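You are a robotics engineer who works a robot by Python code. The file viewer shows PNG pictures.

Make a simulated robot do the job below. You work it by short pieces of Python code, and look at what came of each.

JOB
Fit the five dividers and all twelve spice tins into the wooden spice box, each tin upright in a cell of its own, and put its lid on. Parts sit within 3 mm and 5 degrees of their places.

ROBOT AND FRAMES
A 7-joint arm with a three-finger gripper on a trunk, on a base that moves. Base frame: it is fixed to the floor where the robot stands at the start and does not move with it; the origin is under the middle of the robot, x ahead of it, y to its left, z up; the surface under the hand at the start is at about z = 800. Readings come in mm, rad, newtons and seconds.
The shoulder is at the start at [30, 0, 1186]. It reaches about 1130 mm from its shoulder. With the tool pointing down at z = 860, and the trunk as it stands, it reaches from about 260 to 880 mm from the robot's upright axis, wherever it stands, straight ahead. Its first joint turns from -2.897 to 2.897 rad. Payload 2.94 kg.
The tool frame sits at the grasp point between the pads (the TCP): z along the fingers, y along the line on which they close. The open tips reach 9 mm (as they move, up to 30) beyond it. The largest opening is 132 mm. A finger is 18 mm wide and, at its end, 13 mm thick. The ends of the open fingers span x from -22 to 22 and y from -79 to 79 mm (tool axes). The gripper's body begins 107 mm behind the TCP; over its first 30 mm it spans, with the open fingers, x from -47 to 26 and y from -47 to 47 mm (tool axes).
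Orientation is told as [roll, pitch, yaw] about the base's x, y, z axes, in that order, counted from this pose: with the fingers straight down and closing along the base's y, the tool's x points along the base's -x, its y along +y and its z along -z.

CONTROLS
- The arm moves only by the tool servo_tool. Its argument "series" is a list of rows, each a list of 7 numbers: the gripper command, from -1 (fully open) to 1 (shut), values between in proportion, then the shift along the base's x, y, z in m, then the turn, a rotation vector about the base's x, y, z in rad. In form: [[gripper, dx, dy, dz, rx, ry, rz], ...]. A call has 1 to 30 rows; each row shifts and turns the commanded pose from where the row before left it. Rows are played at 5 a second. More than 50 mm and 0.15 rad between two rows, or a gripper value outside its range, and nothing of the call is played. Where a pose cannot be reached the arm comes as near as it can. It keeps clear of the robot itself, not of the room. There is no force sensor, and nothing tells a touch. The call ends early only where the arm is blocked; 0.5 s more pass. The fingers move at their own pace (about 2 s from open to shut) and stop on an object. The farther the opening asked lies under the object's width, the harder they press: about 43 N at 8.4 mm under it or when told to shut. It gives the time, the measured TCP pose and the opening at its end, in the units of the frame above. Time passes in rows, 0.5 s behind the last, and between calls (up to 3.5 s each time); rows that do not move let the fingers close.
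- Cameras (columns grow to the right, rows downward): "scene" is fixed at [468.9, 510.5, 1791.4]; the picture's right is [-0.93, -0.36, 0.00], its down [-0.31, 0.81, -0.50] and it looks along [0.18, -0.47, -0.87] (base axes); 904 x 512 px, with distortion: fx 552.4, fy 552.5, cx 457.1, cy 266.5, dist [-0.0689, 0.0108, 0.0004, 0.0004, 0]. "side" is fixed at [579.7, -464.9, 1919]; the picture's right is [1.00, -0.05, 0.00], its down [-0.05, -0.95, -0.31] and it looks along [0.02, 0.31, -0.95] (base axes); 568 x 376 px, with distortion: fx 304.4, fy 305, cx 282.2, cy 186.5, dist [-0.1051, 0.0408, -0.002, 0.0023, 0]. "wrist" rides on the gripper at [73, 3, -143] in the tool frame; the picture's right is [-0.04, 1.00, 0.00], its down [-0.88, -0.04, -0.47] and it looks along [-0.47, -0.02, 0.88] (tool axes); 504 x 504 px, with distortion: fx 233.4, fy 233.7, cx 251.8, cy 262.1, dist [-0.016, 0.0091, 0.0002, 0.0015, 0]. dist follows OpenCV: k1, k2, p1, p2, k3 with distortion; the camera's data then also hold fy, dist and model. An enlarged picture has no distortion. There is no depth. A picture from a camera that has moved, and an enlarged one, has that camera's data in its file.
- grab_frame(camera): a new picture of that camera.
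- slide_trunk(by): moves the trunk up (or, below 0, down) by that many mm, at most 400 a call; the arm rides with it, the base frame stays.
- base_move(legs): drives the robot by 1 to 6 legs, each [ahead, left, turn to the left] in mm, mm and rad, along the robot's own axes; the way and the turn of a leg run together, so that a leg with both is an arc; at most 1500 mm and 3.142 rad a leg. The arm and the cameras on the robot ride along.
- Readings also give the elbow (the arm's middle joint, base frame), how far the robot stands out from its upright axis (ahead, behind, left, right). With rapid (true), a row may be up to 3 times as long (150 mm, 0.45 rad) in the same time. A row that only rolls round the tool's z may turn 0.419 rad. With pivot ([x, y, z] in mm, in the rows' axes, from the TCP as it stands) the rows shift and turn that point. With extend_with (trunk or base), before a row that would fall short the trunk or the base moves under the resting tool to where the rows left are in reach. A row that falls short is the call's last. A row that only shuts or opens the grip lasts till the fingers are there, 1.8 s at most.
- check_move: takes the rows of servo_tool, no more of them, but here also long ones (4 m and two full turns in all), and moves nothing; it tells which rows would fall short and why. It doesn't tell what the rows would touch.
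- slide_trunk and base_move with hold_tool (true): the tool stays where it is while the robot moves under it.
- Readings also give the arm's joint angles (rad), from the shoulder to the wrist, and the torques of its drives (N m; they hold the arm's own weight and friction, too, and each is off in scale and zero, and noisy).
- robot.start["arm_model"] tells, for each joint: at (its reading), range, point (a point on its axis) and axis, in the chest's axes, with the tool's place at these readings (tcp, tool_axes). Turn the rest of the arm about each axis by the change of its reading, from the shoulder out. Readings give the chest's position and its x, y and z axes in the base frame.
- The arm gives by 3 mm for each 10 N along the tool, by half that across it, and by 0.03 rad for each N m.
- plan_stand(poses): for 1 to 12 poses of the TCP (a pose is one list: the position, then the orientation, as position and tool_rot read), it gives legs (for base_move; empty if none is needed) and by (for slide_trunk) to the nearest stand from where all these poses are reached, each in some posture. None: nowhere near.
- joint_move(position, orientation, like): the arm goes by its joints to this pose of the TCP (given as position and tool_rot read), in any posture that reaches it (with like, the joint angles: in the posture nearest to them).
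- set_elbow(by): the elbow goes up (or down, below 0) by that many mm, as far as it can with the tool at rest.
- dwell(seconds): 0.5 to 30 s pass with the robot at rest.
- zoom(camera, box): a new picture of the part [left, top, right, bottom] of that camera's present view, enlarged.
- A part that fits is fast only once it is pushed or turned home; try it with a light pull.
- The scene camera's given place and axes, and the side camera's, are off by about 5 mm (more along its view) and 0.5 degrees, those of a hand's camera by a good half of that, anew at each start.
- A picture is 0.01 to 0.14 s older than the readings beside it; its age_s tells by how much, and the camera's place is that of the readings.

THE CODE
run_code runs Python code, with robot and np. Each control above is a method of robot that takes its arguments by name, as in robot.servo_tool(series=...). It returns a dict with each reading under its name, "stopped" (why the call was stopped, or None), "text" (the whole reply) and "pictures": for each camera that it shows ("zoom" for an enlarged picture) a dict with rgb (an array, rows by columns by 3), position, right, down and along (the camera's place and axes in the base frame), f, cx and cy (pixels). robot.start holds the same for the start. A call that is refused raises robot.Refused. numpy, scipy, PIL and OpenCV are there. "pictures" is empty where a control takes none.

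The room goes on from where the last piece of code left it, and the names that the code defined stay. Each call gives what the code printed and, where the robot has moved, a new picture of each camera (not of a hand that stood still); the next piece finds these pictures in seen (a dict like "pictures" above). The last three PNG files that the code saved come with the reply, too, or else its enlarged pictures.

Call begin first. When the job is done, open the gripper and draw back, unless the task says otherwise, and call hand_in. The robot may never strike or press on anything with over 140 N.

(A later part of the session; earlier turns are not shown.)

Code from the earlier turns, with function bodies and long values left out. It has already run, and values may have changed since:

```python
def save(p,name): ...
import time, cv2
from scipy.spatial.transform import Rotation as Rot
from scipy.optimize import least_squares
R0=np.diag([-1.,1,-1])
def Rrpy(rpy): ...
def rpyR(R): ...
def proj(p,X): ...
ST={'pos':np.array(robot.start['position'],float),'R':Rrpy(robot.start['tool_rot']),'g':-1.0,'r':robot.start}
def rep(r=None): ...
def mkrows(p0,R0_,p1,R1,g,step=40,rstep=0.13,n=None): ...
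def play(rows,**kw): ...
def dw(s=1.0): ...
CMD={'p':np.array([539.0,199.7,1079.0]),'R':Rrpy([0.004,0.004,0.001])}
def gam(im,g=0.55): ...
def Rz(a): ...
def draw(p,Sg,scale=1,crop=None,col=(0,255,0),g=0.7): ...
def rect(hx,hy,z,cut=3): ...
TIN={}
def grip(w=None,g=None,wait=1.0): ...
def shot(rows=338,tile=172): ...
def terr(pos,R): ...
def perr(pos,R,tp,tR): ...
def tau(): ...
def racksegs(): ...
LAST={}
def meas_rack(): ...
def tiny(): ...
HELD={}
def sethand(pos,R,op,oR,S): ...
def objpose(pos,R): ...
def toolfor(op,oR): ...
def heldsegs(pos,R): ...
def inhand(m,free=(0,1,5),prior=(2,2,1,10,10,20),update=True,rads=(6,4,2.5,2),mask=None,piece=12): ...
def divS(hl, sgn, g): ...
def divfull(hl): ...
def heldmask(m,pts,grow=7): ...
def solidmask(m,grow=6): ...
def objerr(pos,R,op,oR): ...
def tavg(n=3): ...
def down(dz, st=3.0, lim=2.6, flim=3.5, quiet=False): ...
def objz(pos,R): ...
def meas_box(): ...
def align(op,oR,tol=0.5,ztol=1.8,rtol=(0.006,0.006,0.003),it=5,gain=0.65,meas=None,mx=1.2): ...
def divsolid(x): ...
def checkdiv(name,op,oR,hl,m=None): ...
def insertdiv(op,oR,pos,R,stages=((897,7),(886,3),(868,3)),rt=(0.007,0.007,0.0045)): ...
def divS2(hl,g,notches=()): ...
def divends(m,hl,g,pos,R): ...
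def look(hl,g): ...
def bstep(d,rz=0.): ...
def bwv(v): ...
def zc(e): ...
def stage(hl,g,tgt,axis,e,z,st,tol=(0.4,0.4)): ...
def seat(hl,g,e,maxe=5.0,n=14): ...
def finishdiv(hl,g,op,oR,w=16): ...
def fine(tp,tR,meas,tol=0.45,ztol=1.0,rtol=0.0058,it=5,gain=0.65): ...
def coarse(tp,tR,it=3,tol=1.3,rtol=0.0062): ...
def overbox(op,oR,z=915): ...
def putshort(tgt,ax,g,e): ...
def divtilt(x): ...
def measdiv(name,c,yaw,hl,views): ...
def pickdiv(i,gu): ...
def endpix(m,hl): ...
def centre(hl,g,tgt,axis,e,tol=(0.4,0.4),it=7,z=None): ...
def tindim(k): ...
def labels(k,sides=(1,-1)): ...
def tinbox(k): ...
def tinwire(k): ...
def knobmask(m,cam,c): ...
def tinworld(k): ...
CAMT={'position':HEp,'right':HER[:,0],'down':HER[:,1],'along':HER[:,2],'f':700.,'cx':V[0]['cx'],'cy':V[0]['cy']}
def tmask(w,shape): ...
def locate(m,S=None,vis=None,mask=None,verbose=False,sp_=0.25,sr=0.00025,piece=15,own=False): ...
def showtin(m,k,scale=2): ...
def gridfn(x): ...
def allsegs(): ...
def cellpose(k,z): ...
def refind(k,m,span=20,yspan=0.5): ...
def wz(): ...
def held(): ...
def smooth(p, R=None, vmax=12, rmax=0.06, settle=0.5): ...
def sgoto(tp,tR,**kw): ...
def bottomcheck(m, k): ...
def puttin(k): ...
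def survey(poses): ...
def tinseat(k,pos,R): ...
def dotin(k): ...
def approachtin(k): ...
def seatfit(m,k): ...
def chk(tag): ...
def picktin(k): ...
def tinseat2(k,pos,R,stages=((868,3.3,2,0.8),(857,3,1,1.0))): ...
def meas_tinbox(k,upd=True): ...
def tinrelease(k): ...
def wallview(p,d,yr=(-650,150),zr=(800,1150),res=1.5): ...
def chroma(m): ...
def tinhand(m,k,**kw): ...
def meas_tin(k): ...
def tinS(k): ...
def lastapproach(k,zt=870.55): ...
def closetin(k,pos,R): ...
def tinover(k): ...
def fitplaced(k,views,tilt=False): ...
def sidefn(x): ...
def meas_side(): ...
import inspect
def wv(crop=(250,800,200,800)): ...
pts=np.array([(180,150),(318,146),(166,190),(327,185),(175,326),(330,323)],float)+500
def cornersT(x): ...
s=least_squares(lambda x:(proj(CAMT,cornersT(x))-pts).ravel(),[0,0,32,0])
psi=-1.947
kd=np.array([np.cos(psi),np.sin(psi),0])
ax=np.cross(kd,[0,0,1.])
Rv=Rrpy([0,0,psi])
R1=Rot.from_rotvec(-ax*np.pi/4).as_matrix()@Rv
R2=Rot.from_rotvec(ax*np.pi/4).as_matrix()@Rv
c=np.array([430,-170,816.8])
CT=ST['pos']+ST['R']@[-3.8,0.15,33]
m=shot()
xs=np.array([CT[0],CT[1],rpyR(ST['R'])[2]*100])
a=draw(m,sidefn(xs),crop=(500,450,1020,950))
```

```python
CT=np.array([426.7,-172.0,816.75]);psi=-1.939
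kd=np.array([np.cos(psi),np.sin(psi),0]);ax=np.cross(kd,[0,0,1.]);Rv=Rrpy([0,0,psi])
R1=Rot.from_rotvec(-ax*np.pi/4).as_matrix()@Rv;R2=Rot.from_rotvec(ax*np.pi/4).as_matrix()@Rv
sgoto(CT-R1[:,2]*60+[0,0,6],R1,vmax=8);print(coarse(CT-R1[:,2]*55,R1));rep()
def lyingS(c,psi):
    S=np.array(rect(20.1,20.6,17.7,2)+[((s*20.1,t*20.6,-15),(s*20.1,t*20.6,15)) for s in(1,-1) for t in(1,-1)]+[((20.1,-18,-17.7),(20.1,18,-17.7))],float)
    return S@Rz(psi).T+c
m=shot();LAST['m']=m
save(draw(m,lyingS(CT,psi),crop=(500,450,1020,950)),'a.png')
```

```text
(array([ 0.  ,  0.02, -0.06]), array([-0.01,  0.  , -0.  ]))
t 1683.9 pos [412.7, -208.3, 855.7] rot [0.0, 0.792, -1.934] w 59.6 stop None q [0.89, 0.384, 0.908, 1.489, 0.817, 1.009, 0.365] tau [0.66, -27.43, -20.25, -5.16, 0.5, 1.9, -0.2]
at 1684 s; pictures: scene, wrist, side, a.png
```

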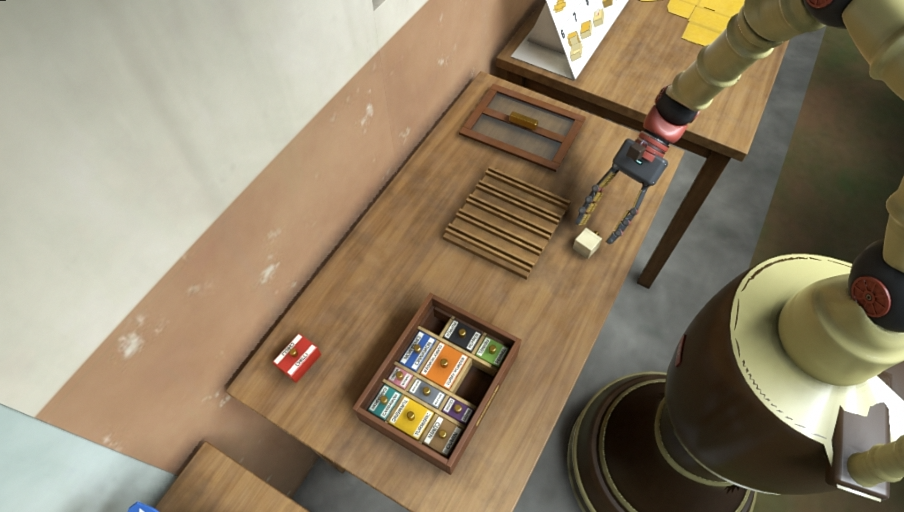

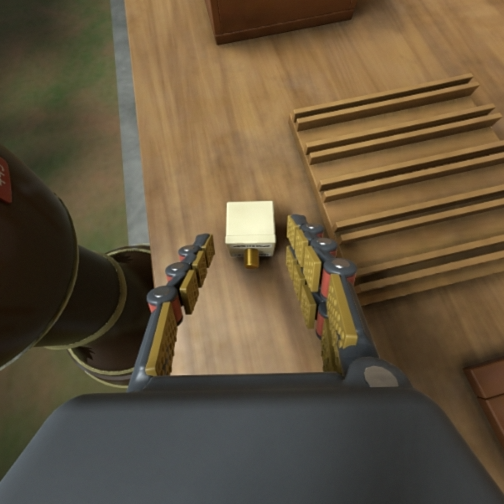

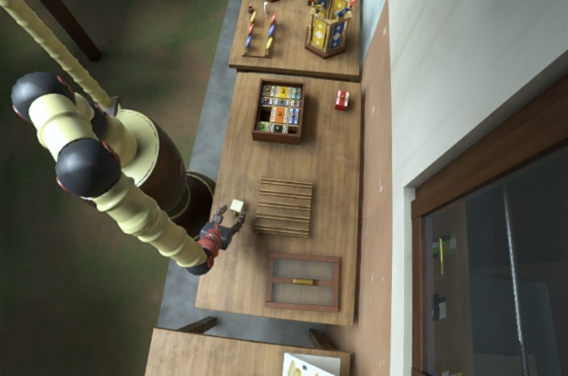

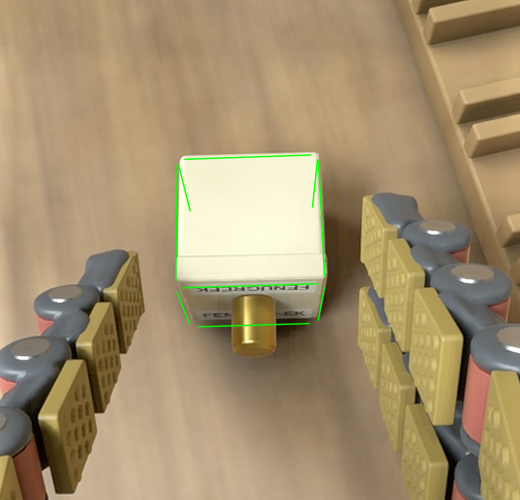

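```python
tp=CT-R1[:,2]*34
sgoto(tp+[0,0,1],R1,vmax=4);print(coarse(tp,R1));rep()
print(grip(47),grip(33));rep()
a=wv()
smooth(CMD['p']+[0,0,18],vmax=3);rep()
b=wv()
save(np.hstack([a,b]),'a.png')
```

```text
(array([ 0.15,  0.07, -0.21]), array([ 0.  ,  0.  , -0.01]))
t 1686.4 pos [417.9, -194.5, 841.0] rot [0.005, 0.783, -1.93] w 59.6 stop None q [0.862, 0.394, 0.927, 1.489, 0.852, 0.977, 0.344] tau [0.92, -26.68, -20.2, -4.71, 0.49, 1.88, -0.16]
46.7 41.9
t 1691.4 pos [418.9, -196.2, 842.2] rot [0.001, 0.787, -1.935] w 41.9 stop None q [0.862, 0.398, 0.925, 1.485, 0.85, 0.979, 0.347] tau [0.49, -27.41, -19.93, -5.37, 0.45, 1.85, -0.14]
t 1694.0 pos [418.8, -194.4, 860.7] rot [0.001, 0.787, -1.935] w 41.9 stop None q [0.862, 0.36, 0.913, 1.513, 0.84, 0.993, 0.367] tau [0.06, -26.74, -21.03, -5.19, 0.55, 1.97, -0.21]
at 1694 s; pictures: scene, wrist, side, a.png
```

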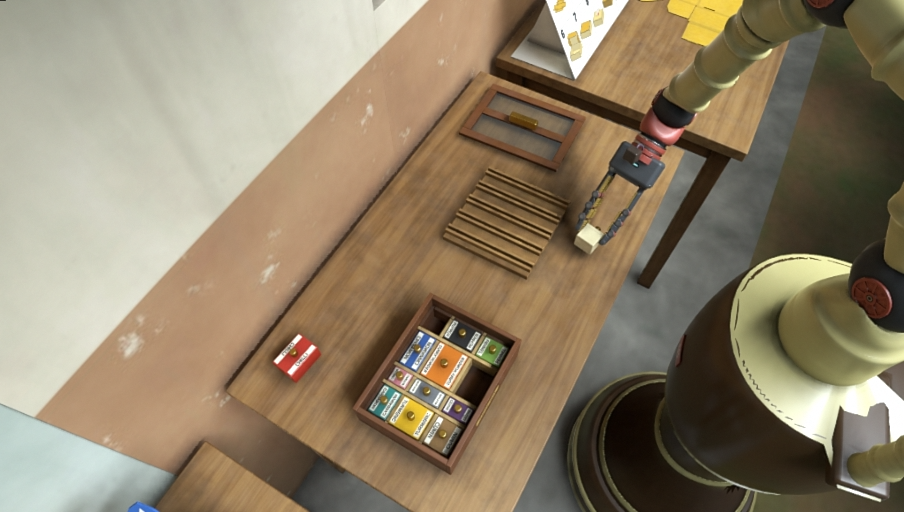

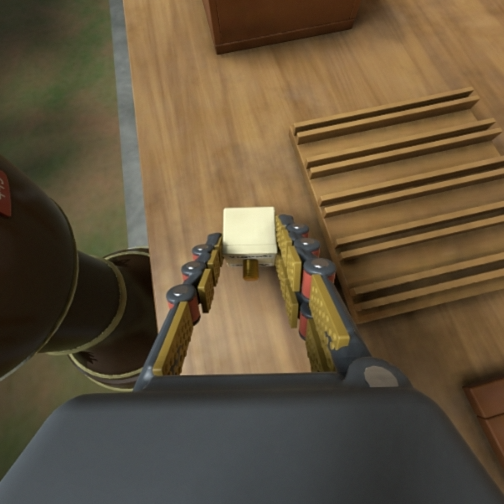

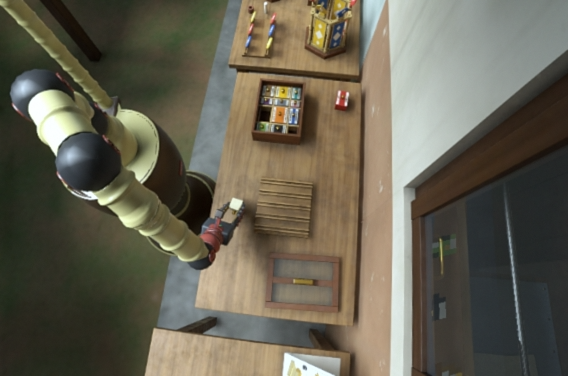

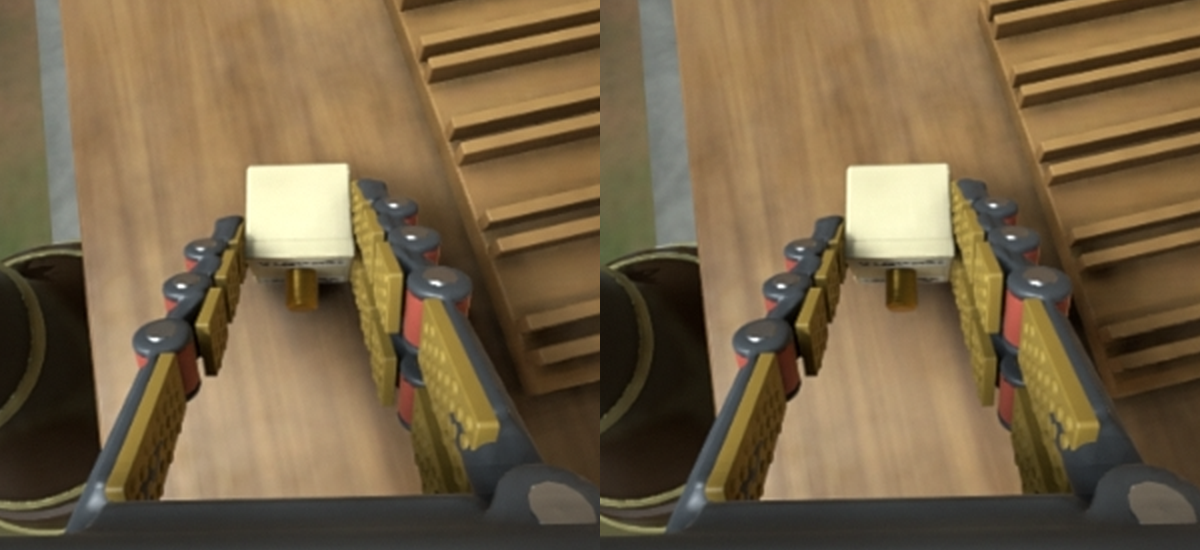

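```python
def arc(piv,rv,n=26):
    rows=[];p=CMD['p'].copy();R=CMD['R'].copy()
    w=np.minimum(1,np.minimum(np.arange(1,n+1),np.arange(n,0,-1))/4.);w=w/w.sum()
    for a in w:
        Q=Rot.from_rotvec(rv*a).as_matrix();p2=piv+Q@(p-piv);rows.append([ST['g'],*((p2-p)/1000).tolist(),*(rv*a).tolist()]);p=p2;R=Q@R
    t=robot.check_move(series=rows)['text'];assert 'every row is in reach' in t,t
    r=play(rows)
    if r['stopped']:
        CMD['p']=ST['pos'].copy();CMD['R']=ST['R'].copy();raise RuntimeError('stopped')
    CMD['p']=p;CMD['R']=R;dw(0.5)
piv=CMD['p']+CMD['R'][:,2]*35
arc(piv,ax*np.pi/4,20);rep();assert ST['r']['width']>39
arc(piv,ax*np.pi/4,20);rep()
m=shot();LAST['m']=m
def boxS(hx,hy,hz):
    S=[]
    for a in(1,-1):
        for b in(1,-1):
            S+=[((-hx+2,a*hy,b*hz),(hx-2,a*hy,b*hz)),((a*hx,-hy+2,b*hz),(a*hx,hy-2,b*hz)),((a*hx,b*hy,-hz+2),(a*hx,b*hy,hz-2))]
    return np.array(S,float)
cc=ST['pos']+ST['R'][:,2]*35
save(draw(m,boxS(17.7,20.6,20.1)@Rz(psi).T+cc,crop=(500,450,1020,950)),'a.png');print(cc)
```

```text
t 1699.1 pos [428.8, -172.5, 871.3] rot [-0.002, -0.006, -1.935] w 41.9 stop None q [0.405, 0.18, 0.737, 1.861, -0.01, 0.36, 1.539] tau [0.58, -23.42, -20.19, -5.76, 0.03, 0.06, -0.17]
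t 1704.6 pos [437.3, -149.0, 860.1] rot [-0.004, -0.785, -1.935] w 41.9 stop None q [-0.058, 0.311, 0.963, 1.525, -0.897, 0.965, 2.759] tau [0.25, -25.63, -20.7, -4.93, -0.65, 1.89, -0.03]
[ 428.36 -172.07  835.34]
at 1705 s; pictures: scene, wrist, side, a.png
```

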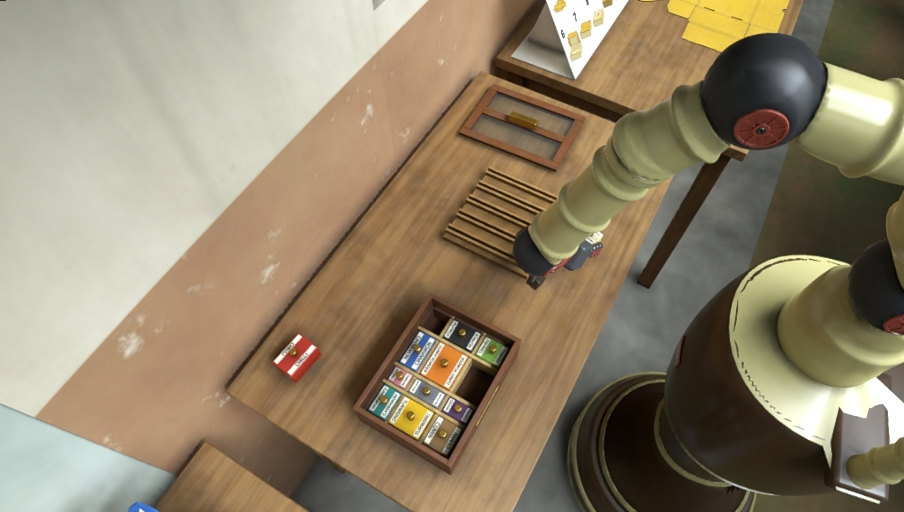

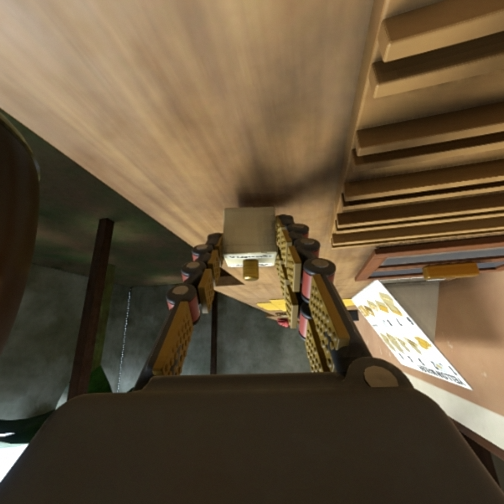

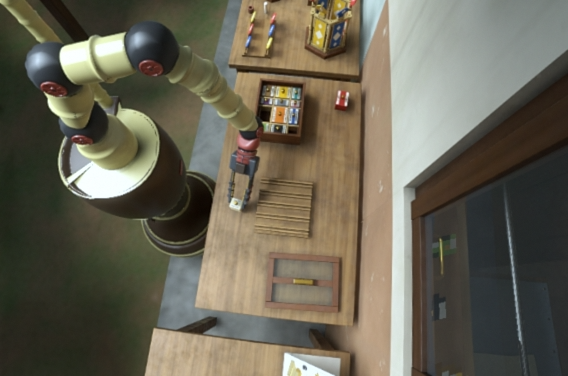

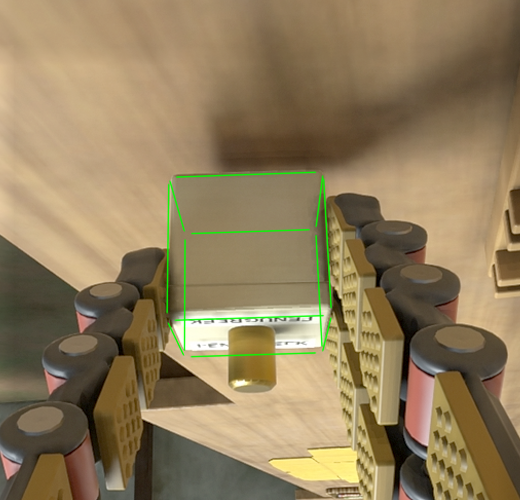

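```python
smooth(CMD['p']-[0,0,10],vmax=3)
ok=down(7,st=1.2,lim=1.6,flim=2.2);rep()
cc=ST['pos']+ST['R'][:,2]*35;print(cc)
grip(60)
m=shot();LAST['m']=m;LOWV=m
a=draw(m,boxS(17.7,20.6,20.1)@Rz(psi).T+[cc[0],cc[1],819],crop=(500,450,1020,950))
z=robot.zoom(camera='wrist',box=[340,200,440,300])['pictures']['zoom']
save(np.hstack([a,cv2.resize(gam(z['rgb'],0.6),(500,500))]),'a.png')
```

```text
HELD UP 849.0(0.6,-0.6) 847.0(-0.3,-0.2) 845.8(-0.3,0.0) 845.5(0.6,0.3) 845.4(1.6,1.4) [-0.52  1.44  1.29  0.48  0.41 -1.18  0.06]
t 1712.3 pos [436.3, -147.3, 845.4] rot [-0.009, -0.789, -1.932] w 41.9 stop None q [-0.061, 0.342, 0.976, 1.499, -0.904, 0.956, 2.779] tau [-0.08, -24.34, -18.96, -4.44, -0.16, 0.74, -0.08]
[ 427.23 -170.42  820.74]
at 1715 s; pictures: scene, wrist, side, a.png
```

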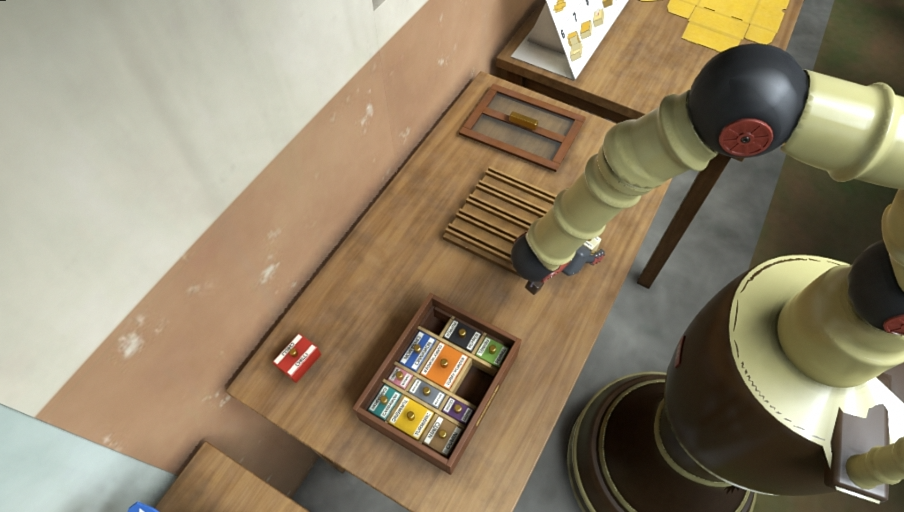

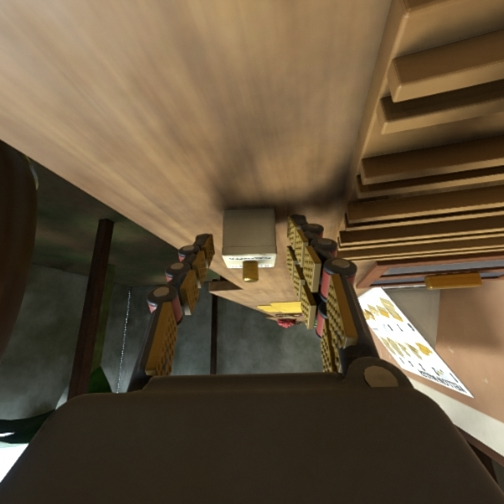

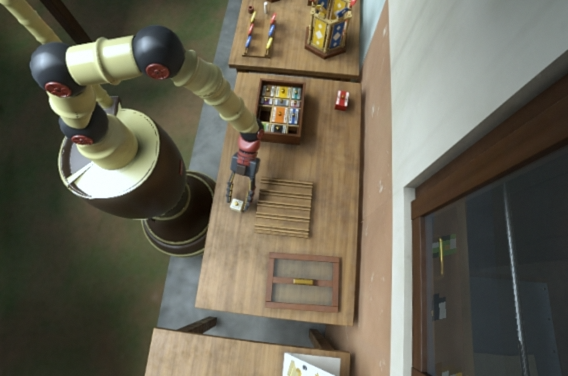

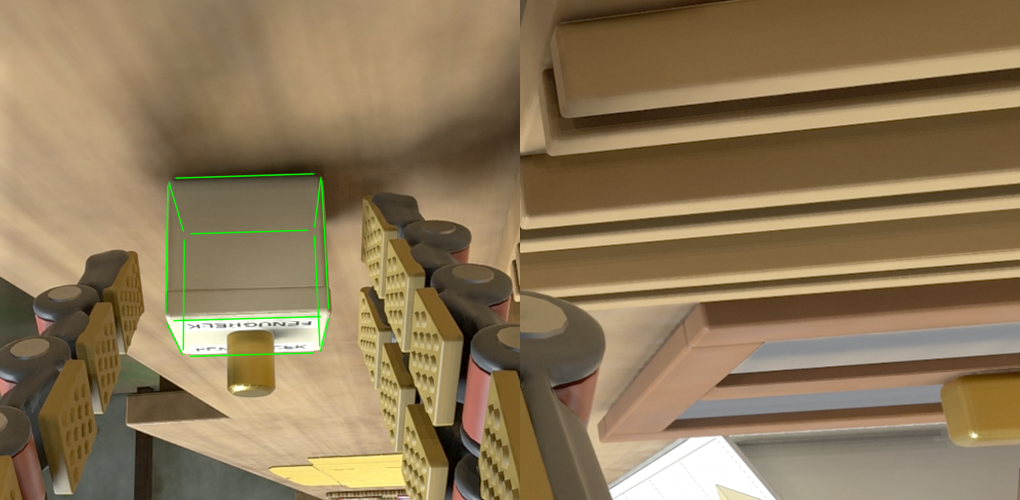

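```python
smooth(CMD['p']-CMD['R'][:,2]*25+[0,0,25],vmax=6)
smooth([430,-160,960],Rv,vmax=14,rmax=0.08);rep()
k='fenugreek';TIN[k]['x'][:3]=[427.0,-170.6,psi*100]
m=shot();LAST['m']=m
refind(k,m)
c,Rr=tinworld(k)
save(draw(m,tinS(k)@Rr.T+c,crop='auto',scale=3),'a.png')
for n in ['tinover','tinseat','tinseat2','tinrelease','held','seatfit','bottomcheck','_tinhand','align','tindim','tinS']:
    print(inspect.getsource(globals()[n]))
```

```text
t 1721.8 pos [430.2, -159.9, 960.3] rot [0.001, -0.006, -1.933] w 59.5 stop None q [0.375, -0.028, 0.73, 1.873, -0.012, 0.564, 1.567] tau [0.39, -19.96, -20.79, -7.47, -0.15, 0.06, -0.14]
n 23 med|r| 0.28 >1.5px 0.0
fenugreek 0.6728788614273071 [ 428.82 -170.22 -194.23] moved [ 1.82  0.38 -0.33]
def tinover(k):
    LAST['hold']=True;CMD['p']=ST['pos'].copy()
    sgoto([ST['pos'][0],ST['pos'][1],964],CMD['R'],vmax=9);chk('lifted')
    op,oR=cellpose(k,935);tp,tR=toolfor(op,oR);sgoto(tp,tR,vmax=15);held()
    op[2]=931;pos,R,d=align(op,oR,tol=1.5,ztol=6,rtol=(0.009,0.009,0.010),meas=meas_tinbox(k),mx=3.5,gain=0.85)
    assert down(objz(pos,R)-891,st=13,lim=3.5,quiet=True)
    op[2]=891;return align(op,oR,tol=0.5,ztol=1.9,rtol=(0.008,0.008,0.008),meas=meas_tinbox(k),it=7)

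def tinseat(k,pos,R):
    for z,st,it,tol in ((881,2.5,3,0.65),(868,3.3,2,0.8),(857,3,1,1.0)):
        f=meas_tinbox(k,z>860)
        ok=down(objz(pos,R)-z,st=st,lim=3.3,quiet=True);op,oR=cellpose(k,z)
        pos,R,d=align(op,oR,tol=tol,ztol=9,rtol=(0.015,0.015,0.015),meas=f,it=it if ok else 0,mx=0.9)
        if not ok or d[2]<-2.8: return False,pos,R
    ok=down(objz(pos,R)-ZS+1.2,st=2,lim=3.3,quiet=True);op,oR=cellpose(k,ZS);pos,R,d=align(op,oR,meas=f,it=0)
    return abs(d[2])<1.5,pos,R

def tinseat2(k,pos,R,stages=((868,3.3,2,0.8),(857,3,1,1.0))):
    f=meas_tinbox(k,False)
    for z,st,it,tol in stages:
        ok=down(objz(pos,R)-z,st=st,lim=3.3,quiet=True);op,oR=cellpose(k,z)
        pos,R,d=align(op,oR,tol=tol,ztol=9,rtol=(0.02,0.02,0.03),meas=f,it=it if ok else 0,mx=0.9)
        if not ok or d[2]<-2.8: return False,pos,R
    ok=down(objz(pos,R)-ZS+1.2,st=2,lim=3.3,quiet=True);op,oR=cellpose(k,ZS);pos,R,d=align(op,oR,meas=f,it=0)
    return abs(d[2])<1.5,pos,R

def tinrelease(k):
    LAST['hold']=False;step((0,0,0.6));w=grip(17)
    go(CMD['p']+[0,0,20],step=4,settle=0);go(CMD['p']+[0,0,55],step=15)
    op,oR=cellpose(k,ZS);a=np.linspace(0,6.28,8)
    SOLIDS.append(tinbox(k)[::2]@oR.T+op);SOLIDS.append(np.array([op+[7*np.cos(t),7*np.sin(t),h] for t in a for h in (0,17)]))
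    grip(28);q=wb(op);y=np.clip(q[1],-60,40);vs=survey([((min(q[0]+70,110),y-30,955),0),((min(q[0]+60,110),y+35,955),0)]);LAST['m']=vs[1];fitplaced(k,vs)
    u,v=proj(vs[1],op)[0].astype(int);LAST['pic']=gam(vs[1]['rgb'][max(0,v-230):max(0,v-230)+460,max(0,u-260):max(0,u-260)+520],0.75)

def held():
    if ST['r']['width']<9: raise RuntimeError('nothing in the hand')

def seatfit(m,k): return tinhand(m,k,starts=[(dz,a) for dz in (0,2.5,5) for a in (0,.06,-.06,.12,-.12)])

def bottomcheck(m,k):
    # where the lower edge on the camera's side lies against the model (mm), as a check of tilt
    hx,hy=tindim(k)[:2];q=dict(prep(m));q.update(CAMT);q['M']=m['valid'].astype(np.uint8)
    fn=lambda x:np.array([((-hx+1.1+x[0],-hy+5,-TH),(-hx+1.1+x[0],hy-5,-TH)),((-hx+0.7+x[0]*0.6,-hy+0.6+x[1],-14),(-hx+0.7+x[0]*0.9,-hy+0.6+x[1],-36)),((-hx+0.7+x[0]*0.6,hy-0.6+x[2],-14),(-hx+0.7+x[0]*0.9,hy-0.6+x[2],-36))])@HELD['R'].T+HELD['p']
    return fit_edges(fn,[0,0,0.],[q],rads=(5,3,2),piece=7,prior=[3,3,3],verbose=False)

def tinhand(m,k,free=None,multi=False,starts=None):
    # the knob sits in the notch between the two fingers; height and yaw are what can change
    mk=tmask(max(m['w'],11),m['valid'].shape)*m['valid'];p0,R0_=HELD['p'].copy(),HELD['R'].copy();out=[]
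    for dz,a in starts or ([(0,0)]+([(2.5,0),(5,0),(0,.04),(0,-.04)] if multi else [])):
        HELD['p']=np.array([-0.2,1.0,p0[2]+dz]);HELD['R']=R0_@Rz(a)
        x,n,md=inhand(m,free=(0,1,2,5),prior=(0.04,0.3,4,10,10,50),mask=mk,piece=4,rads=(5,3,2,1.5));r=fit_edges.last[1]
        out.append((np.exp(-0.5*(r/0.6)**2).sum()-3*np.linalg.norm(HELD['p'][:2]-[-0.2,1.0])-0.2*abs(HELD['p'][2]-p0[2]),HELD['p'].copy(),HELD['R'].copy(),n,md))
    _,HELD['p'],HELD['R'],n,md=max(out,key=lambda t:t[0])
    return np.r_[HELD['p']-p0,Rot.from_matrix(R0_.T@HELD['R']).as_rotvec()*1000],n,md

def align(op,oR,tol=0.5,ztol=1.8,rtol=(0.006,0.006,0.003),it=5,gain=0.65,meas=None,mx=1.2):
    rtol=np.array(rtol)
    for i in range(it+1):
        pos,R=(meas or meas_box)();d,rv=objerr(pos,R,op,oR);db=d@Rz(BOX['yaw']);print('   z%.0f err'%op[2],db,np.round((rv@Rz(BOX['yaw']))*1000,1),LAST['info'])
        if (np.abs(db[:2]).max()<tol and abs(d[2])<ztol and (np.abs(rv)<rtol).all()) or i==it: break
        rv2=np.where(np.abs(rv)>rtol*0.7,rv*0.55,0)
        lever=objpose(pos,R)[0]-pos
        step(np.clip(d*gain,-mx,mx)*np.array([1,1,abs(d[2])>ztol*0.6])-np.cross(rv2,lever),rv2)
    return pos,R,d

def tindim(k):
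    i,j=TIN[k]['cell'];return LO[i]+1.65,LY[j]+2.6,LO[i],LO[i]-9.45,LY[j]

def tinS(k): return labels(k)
at 1722 s; pictures: scene, wrist, side, a.png
```

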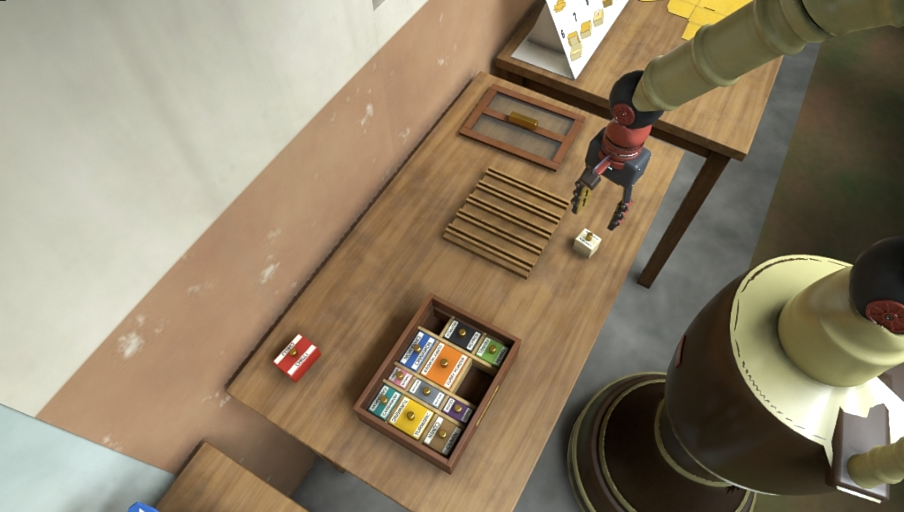

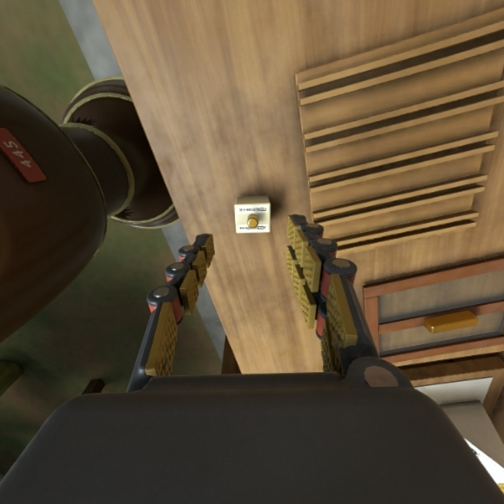

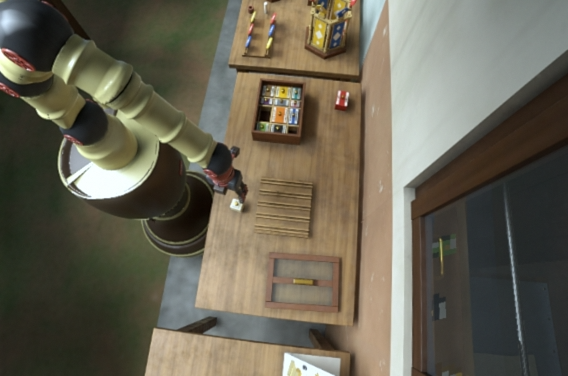

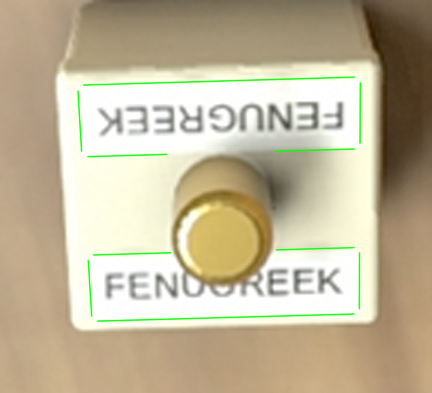

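```python
k='fenugreek';LAST['hold']=False
pos,R=approachtin(k)
pos,R=meas_tin(k)()
c,Rr=tinworld(k);gp=c+Rr@[-0.2,-0.9,0];gp[2]=870.55
print((gp-pos)@Rr, perr(pos,R,gp,Rr@R0)[1]*1000)
save(gam(LAST['m']['rgb'][500:960,500:1020],0.8),'a.png')
```

```text
err [-0.17  0.02 -0.01] [ 3.5  0.8 -0.3]
   err [-2.47  1.16  1.05] [ 2.8 -1.1 -0.3]
   err [0.04 1.21 2.9 ] [ 2.8 -1.1 -0.3]
   err [-0.91 -0.77 -3.08] [ 2.8 -1.1 -0.3]
   err [-0.37 -0.34 -2.89] [ 2.8 -1.1 -0.3]
   err [ 0.92 -0.14 -1.02] [ 2.8 -1.1 -0.3]
   err [ 0.02  0.17 -0.73] [ 3.5  0.8 -0.3]
   at grip [-0.02 -0.24 -0.16] (8, 0.12090637419732084)
[0.35 0.05 0.13] [ 2.81 -1.09 -0.28]
at 1738 s; pictures: scene, wrist, side, a.png
```

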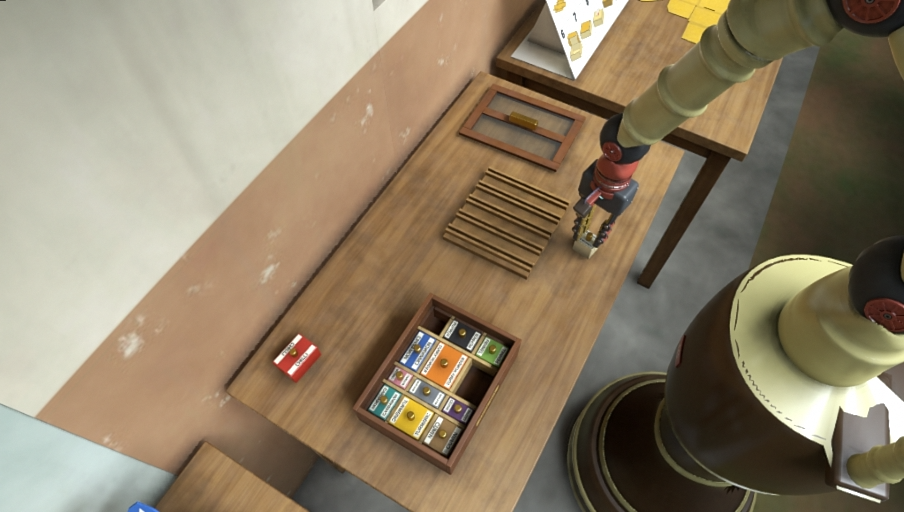

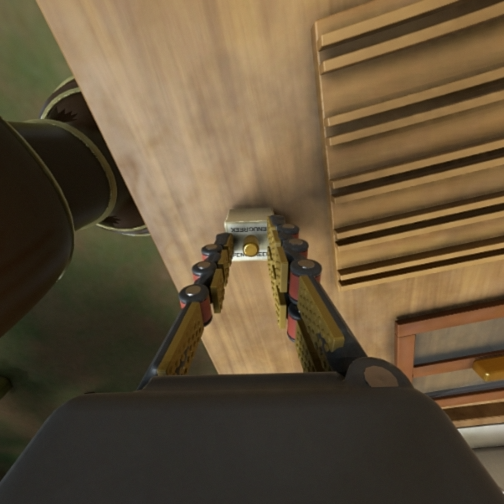

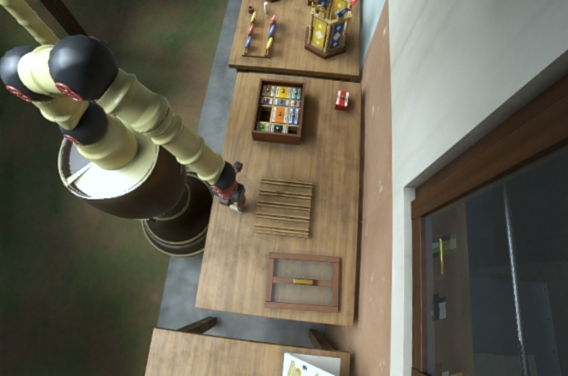

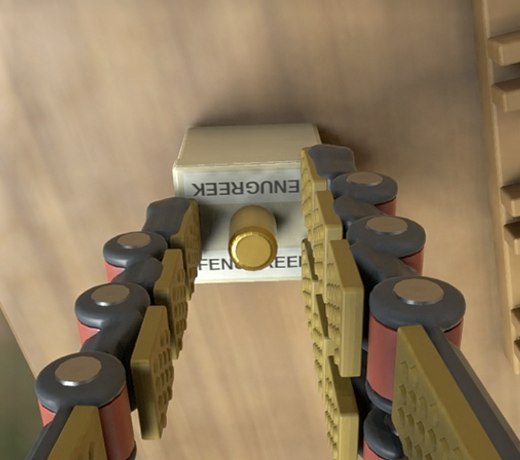

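```python
rep()
closetin(k,pos,R)
def hyaw(): return Rot.from_matrix(R0@HELD['R']).as_rotvec()[2]*1000
print('in-hand yaw',hyaw());a=showtin(LAST['m'],k,460/340);LAST['pic']=None
if abs(hyaw())<45 and HELD['p'][2]<32.6 and 10.3<ST['r']['width']<11.4:
    try: ok=puttin(k);print('ok',ok)
    finally:
        b=LAST['pic'] if LAST['pic'] is not None else gam(LAST['m']['rgb'][450:910,500:1020],0.7)
        save(np.hstack([a[:460],b]),'a.png')
else:
    down(7,st=1.2,lim=1.6,flim=2.2);grip(17);grip(28);save(a,'a.png');print('set down again')
```

```text
t 1738.2 pos [427.8, -168.7, 869.3] rot [0.0, -0.003, -1.942] w 27.6 stop None q [0.401, 0.122, 0.829, 1.805, -0.003, 0.382, 1.541] tau [0.04, -22.31, -20.46, -6.19, -0.06, 0.03, -0.2]
closed 10.8 10.8 [-0.5  41.46] (6, 0.06) [-0.2   1.14 30.72] bottom [-0.66 -0.14  0.23]
in-hand yaw 41.183455092709146
lifted w 10.8 [ 0.   -0.01 -0.03 -0.65] (6, 0.07) [-0.2   1.13 30.69]
Traceback (most recent call last):
  File "code75", line 23, in puttin
    pos,R,d=tinover(k)
            ~~~~~~~^^^
  File "code94", line 6, in tinover
    op[2]=931;pos,R,d=align(op,oR,tol=1.5,ztol=6,rtol=(0.009,0.009,0.010),meas=meas_tinbox(k),mx=3.5,gain=0.85)
                      ~~~~~^^^^^^^^^^^^^^^^^^^^^^^^^^^^^^^^^^^^^^^^^^^^^^^^^^^^^^^^^^^^^^^^^^^^^^^^^^^^^^^^^^^^
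  File "code30", line 29, in align
    pos,R=(meas or meas_box)();d,rv=objerr(pos,R,op,oR);db=d@Rz(BOX['yaw']);print('   z%.0f err'%op[2],db,np.round((rv@Rz(BOX['yaw']))*1000,1),LAST['info'])
          ~~~~~~~~~~~~~~~~~~^^
  File "code87", line 7, in f
    HELD['p'],HELD['R']=keep;raise RuntimeError('in-hand fit changed %s'%(ih,))
                             ^^^^^^^^^^^^^^^^^^^^^^^^^^^^^^^^^^^^^^^^^^^^^^^^^^
RuntimeError: in-hand fit changed (array([ -0.01,   0.05,  -1.32,   0.  ,   0.  , -29.37]), 8, 0.1)
at 1758 s; pictures: scene, wrist, side, a.png
```

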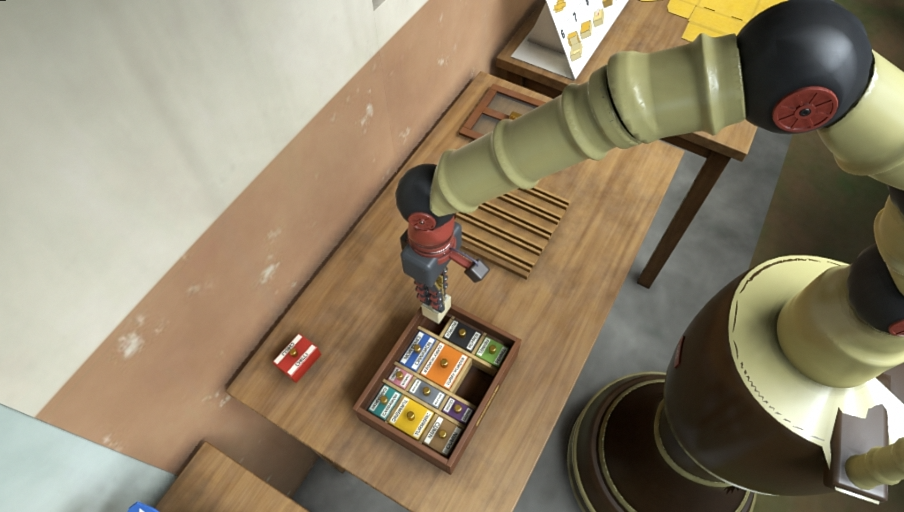

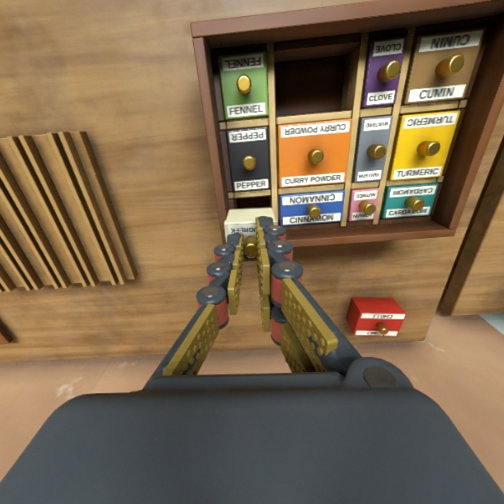

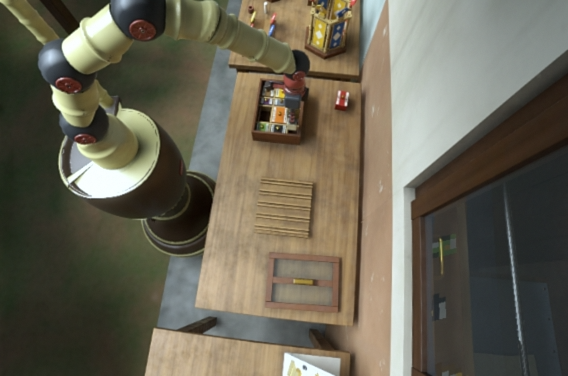

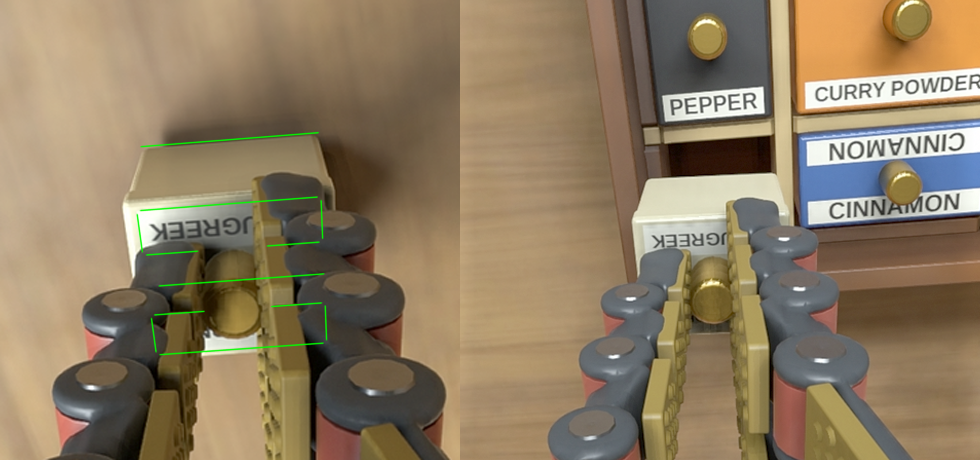

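```python
m=shot(300,152);LAST['m']=m
d=seatfit(m,k);print(d,HELD['p'],hyaw(),bottomcheck(m,k),ST['r']['width'])
save(showtin(m,k,2.5),'a.png')
```

```text
(array([ -0.  ,  -0.16,   1.16,   0.  ,  -0.  , -25.69]), 6, 0.04) [-0.21  0.96 31.85] 14.850423404418414 [-0.1   0.02  0.41] 10.8
at 1758 s; pictures: a.png
```

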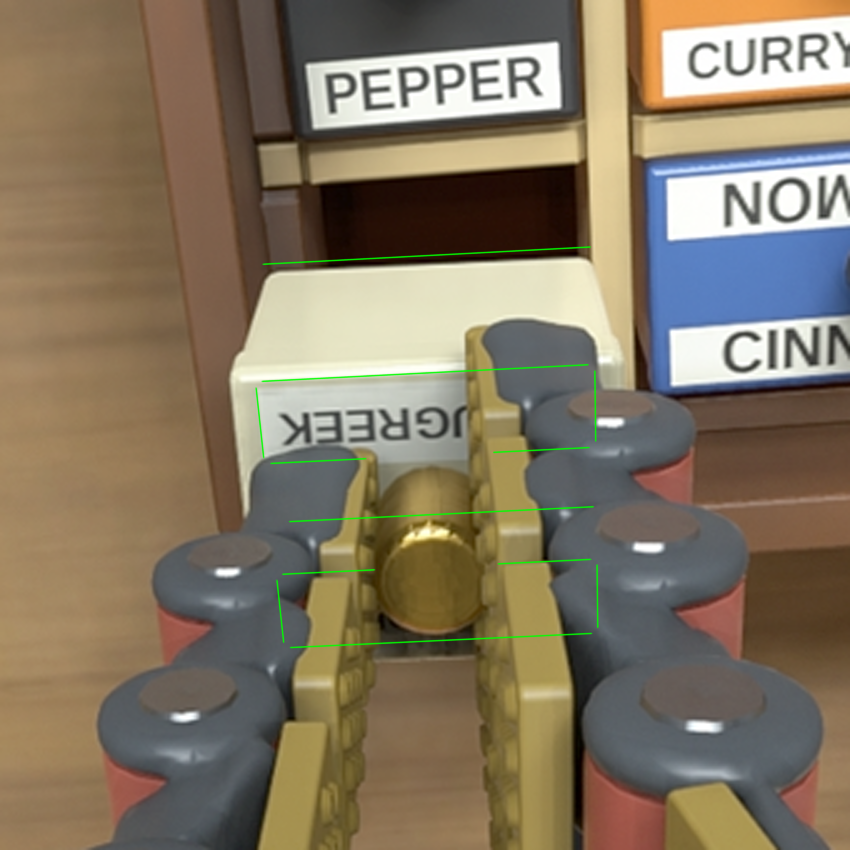

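```python
LAST['hold']=True;LAST['pic']=None
try:
    op,oR=cellpose(k,931)
    pos,R,d=align(op,oR,tol=1.5,ztol=6,rtol=(0.009,0.009,0.010),meas=meas_tinbox(k,False),mx=3.5,gain=0.85)
    assert down(objz(pos,R)-891,st=13,lim=3.5,quiet=True)
    op[2]=891;pos,R,d=align(op,oR,tol=0.5,ztol=1.9,rtol=(0.008,0.008,0.008),meas=meas_tinbox(k),it=7)
    print(HELD['p'],hyaw(),bottomcheck(LAST['m'],k))
    if np.abs(d[:2]).max()<0.75:
        ok,pos,R=tinseat(k,pos,R);print('seat',ok)
        if ok: tinrelease(k)
finally:
    save(LAST['pic'] if LAST['pic'] is not None else showtin(LAST['m'],k,2.5),'a.png')
```

```text
z931 err [ 1.51  2.14 -2.17] [ 6.  -0.2 24.7] ih [-0.  -0.  -1.5] | loc [-1.   0.3  0.3] 149 0.42
   z931 err [-0.24  0.64 -2.24] [ 6.2 -1.1  6.9] ih [ 0.  -0.1 -0.5] | loc [-0.3 -0.2  0.6] 147 0.40
   z891 err [-0.34  0.3   0.55] [ 6.  -1.1  4.9] ih [ 0.  -0.   1.8] | loc [ 0.5 -0.4  0.1] 107 0.31
[-0.2   0.98 31.83] 16.63377490875101 [-0.14  0.04  0.49]
   z881 err [-0.11 -0.67  0.51] [ 6.  -1.1  6.2] ih [ 0.  -0.1 -1.3] | loc [-0.5 -0.1  0.1] 99 0.33
   z881 err [0.13 0.07 0.59] [ 6.  -1.1  5.3] ih [-0.   0.1  0.9] | loc [-0.5  0.5  0.6] 97 0.31
   z868 err [ 0.48 -0.41 -0.26] [6.  0.8 5.1] ih [ 0.  -0.1  0.1] | loc [0.1 0.3 0.7] 86 0.30
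   z857 err [-0.46  0.29 -0.11] [ 5.  -1.1  6. ] ih [-0.   0.  -0.4] | loc [ 0.   0.2 -0.8] 74 0.34
   z851 err [-0.83 -0.18  1.36] [ 5.  -1.1  6. ] ih [-0.   0.1 -1.3] | loc [ 0.8  0.5 -0.5] 91 0.38
seat True
fenugreek  off centre [ 1.2  -0.76] yaw deg -0.78 top z 849.8 tilt deg [0. 0.] 53 0.15
at 1796 s; pictures: scene, wrist, side, a.png
```

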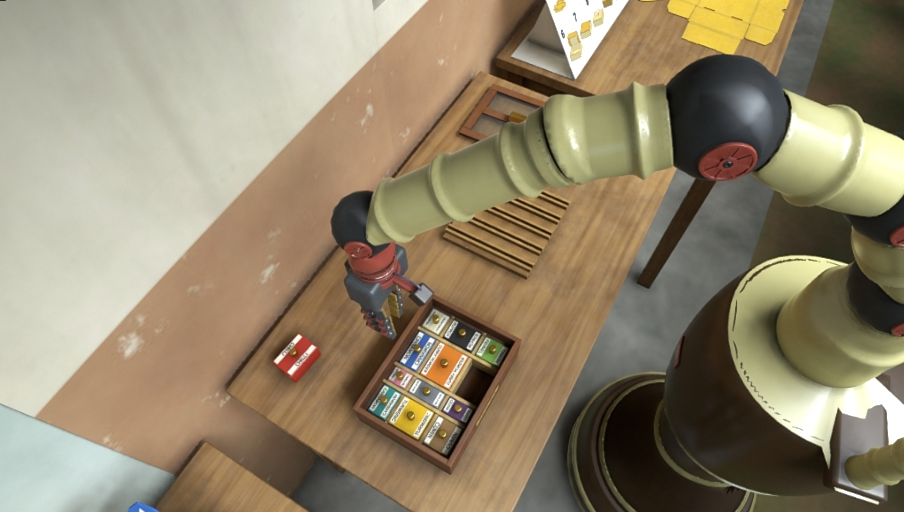

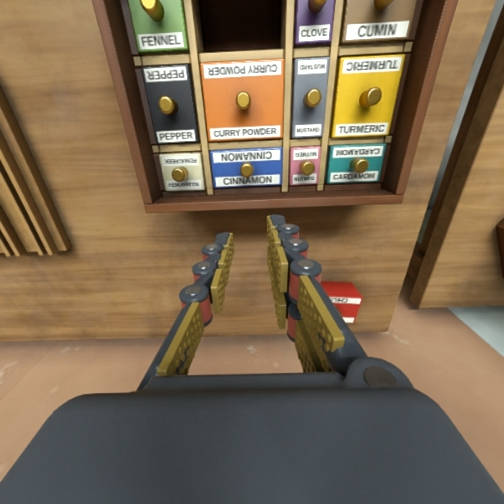

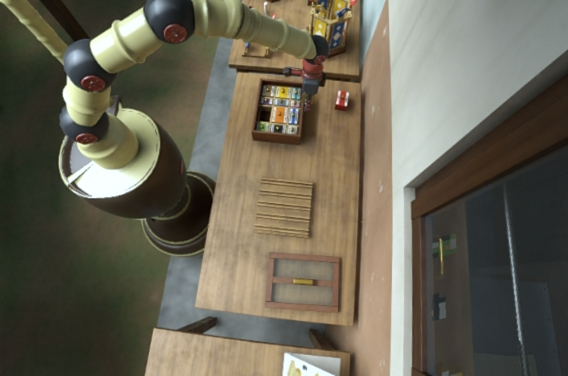

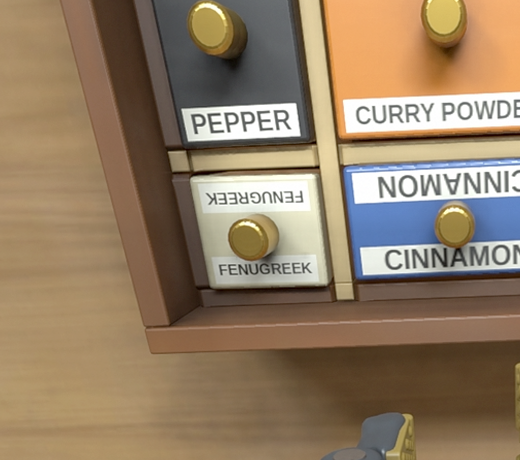

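```python
k='chilli';c,Rr=tinworld(k);yw=TIN[k]['x'][2]/100
for tl in (15,20,25):
    Rt=Rot.from_rotvec(-Rr[:,1]*np.radians(tl)).as_matrix()@Rrpy([0,0,yw])
    tp=np.array([c[0],c[1],821])-Rt[:,2]*25
    print(tl,Rt[:,2],tp,[robot.check_move(series=mkrows(CMD['p'],CMD['R'],tp+[0,0,dz],Rt,0,n=10))['text'][:60] for dz in (0,60,120)])
tl=20;Rt=Rot.from_rotvec(-Rr[:,1]*np.radians(tl)).as_matrix()@Rrpy([0,0,yw]);tp=np.array([c[0],c[1],821])-Rt[:,2]*25
grip(95)
sgoto(tp-Rt[:,2]*30+[0,0,60],Rt,vmax=14);print(coarse(tp-Rt[:,2]*30+[0,0,50],Rt));rep()
m=shot();LAST['m']=m;refind(k,m);c,Rr=tinworld(k)
save(draw(m,np.concatenate([tinS(k),tinwire(k)])@Rr.T+c,crop=(400,350,1120,950),scale=1.3),'a.png')
```

```text
15 [ 0.25 -0.07 -0.97] [868.13 268.28 845.15] ['every row is in reach', 'every row is in reach', 'every row is in reach']
20 [ 0.33 -0.09 -0.94] [866.13 268.83 844.49] ['every row is in reach', 'every row is in reach', 'every row is in reach']
25 [ 0.41 -0.11 -0.91] [864.18 269.36 843.66] ['every row is in reach', 'every row is in reach', 'every row is in reach']
(array([ 1.13,  0.74, -1.02]), array([ 0.  , -0.01, -0.01]))
t 1805.5 pos [855.1, 270.8, 923.7] rot [-0.002, -0.344, -0.261] w 94.4 stop None q [-0.379, 0.927, 0.354, 0.794, -0.286, 0.798, 0.813] tau [0.53, -42.66, -28.31, -13.44, -0.37, -0.53, -0.1]
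n 54 med|r| 0.13 >1.5px 0.0
chilli 0.9168312549591064 [873.52 266.53 -26.8 ] moved [-0.85 -0.04 -0.08]
at 1806 s; pictures: scene, wrist, side, a.png
```

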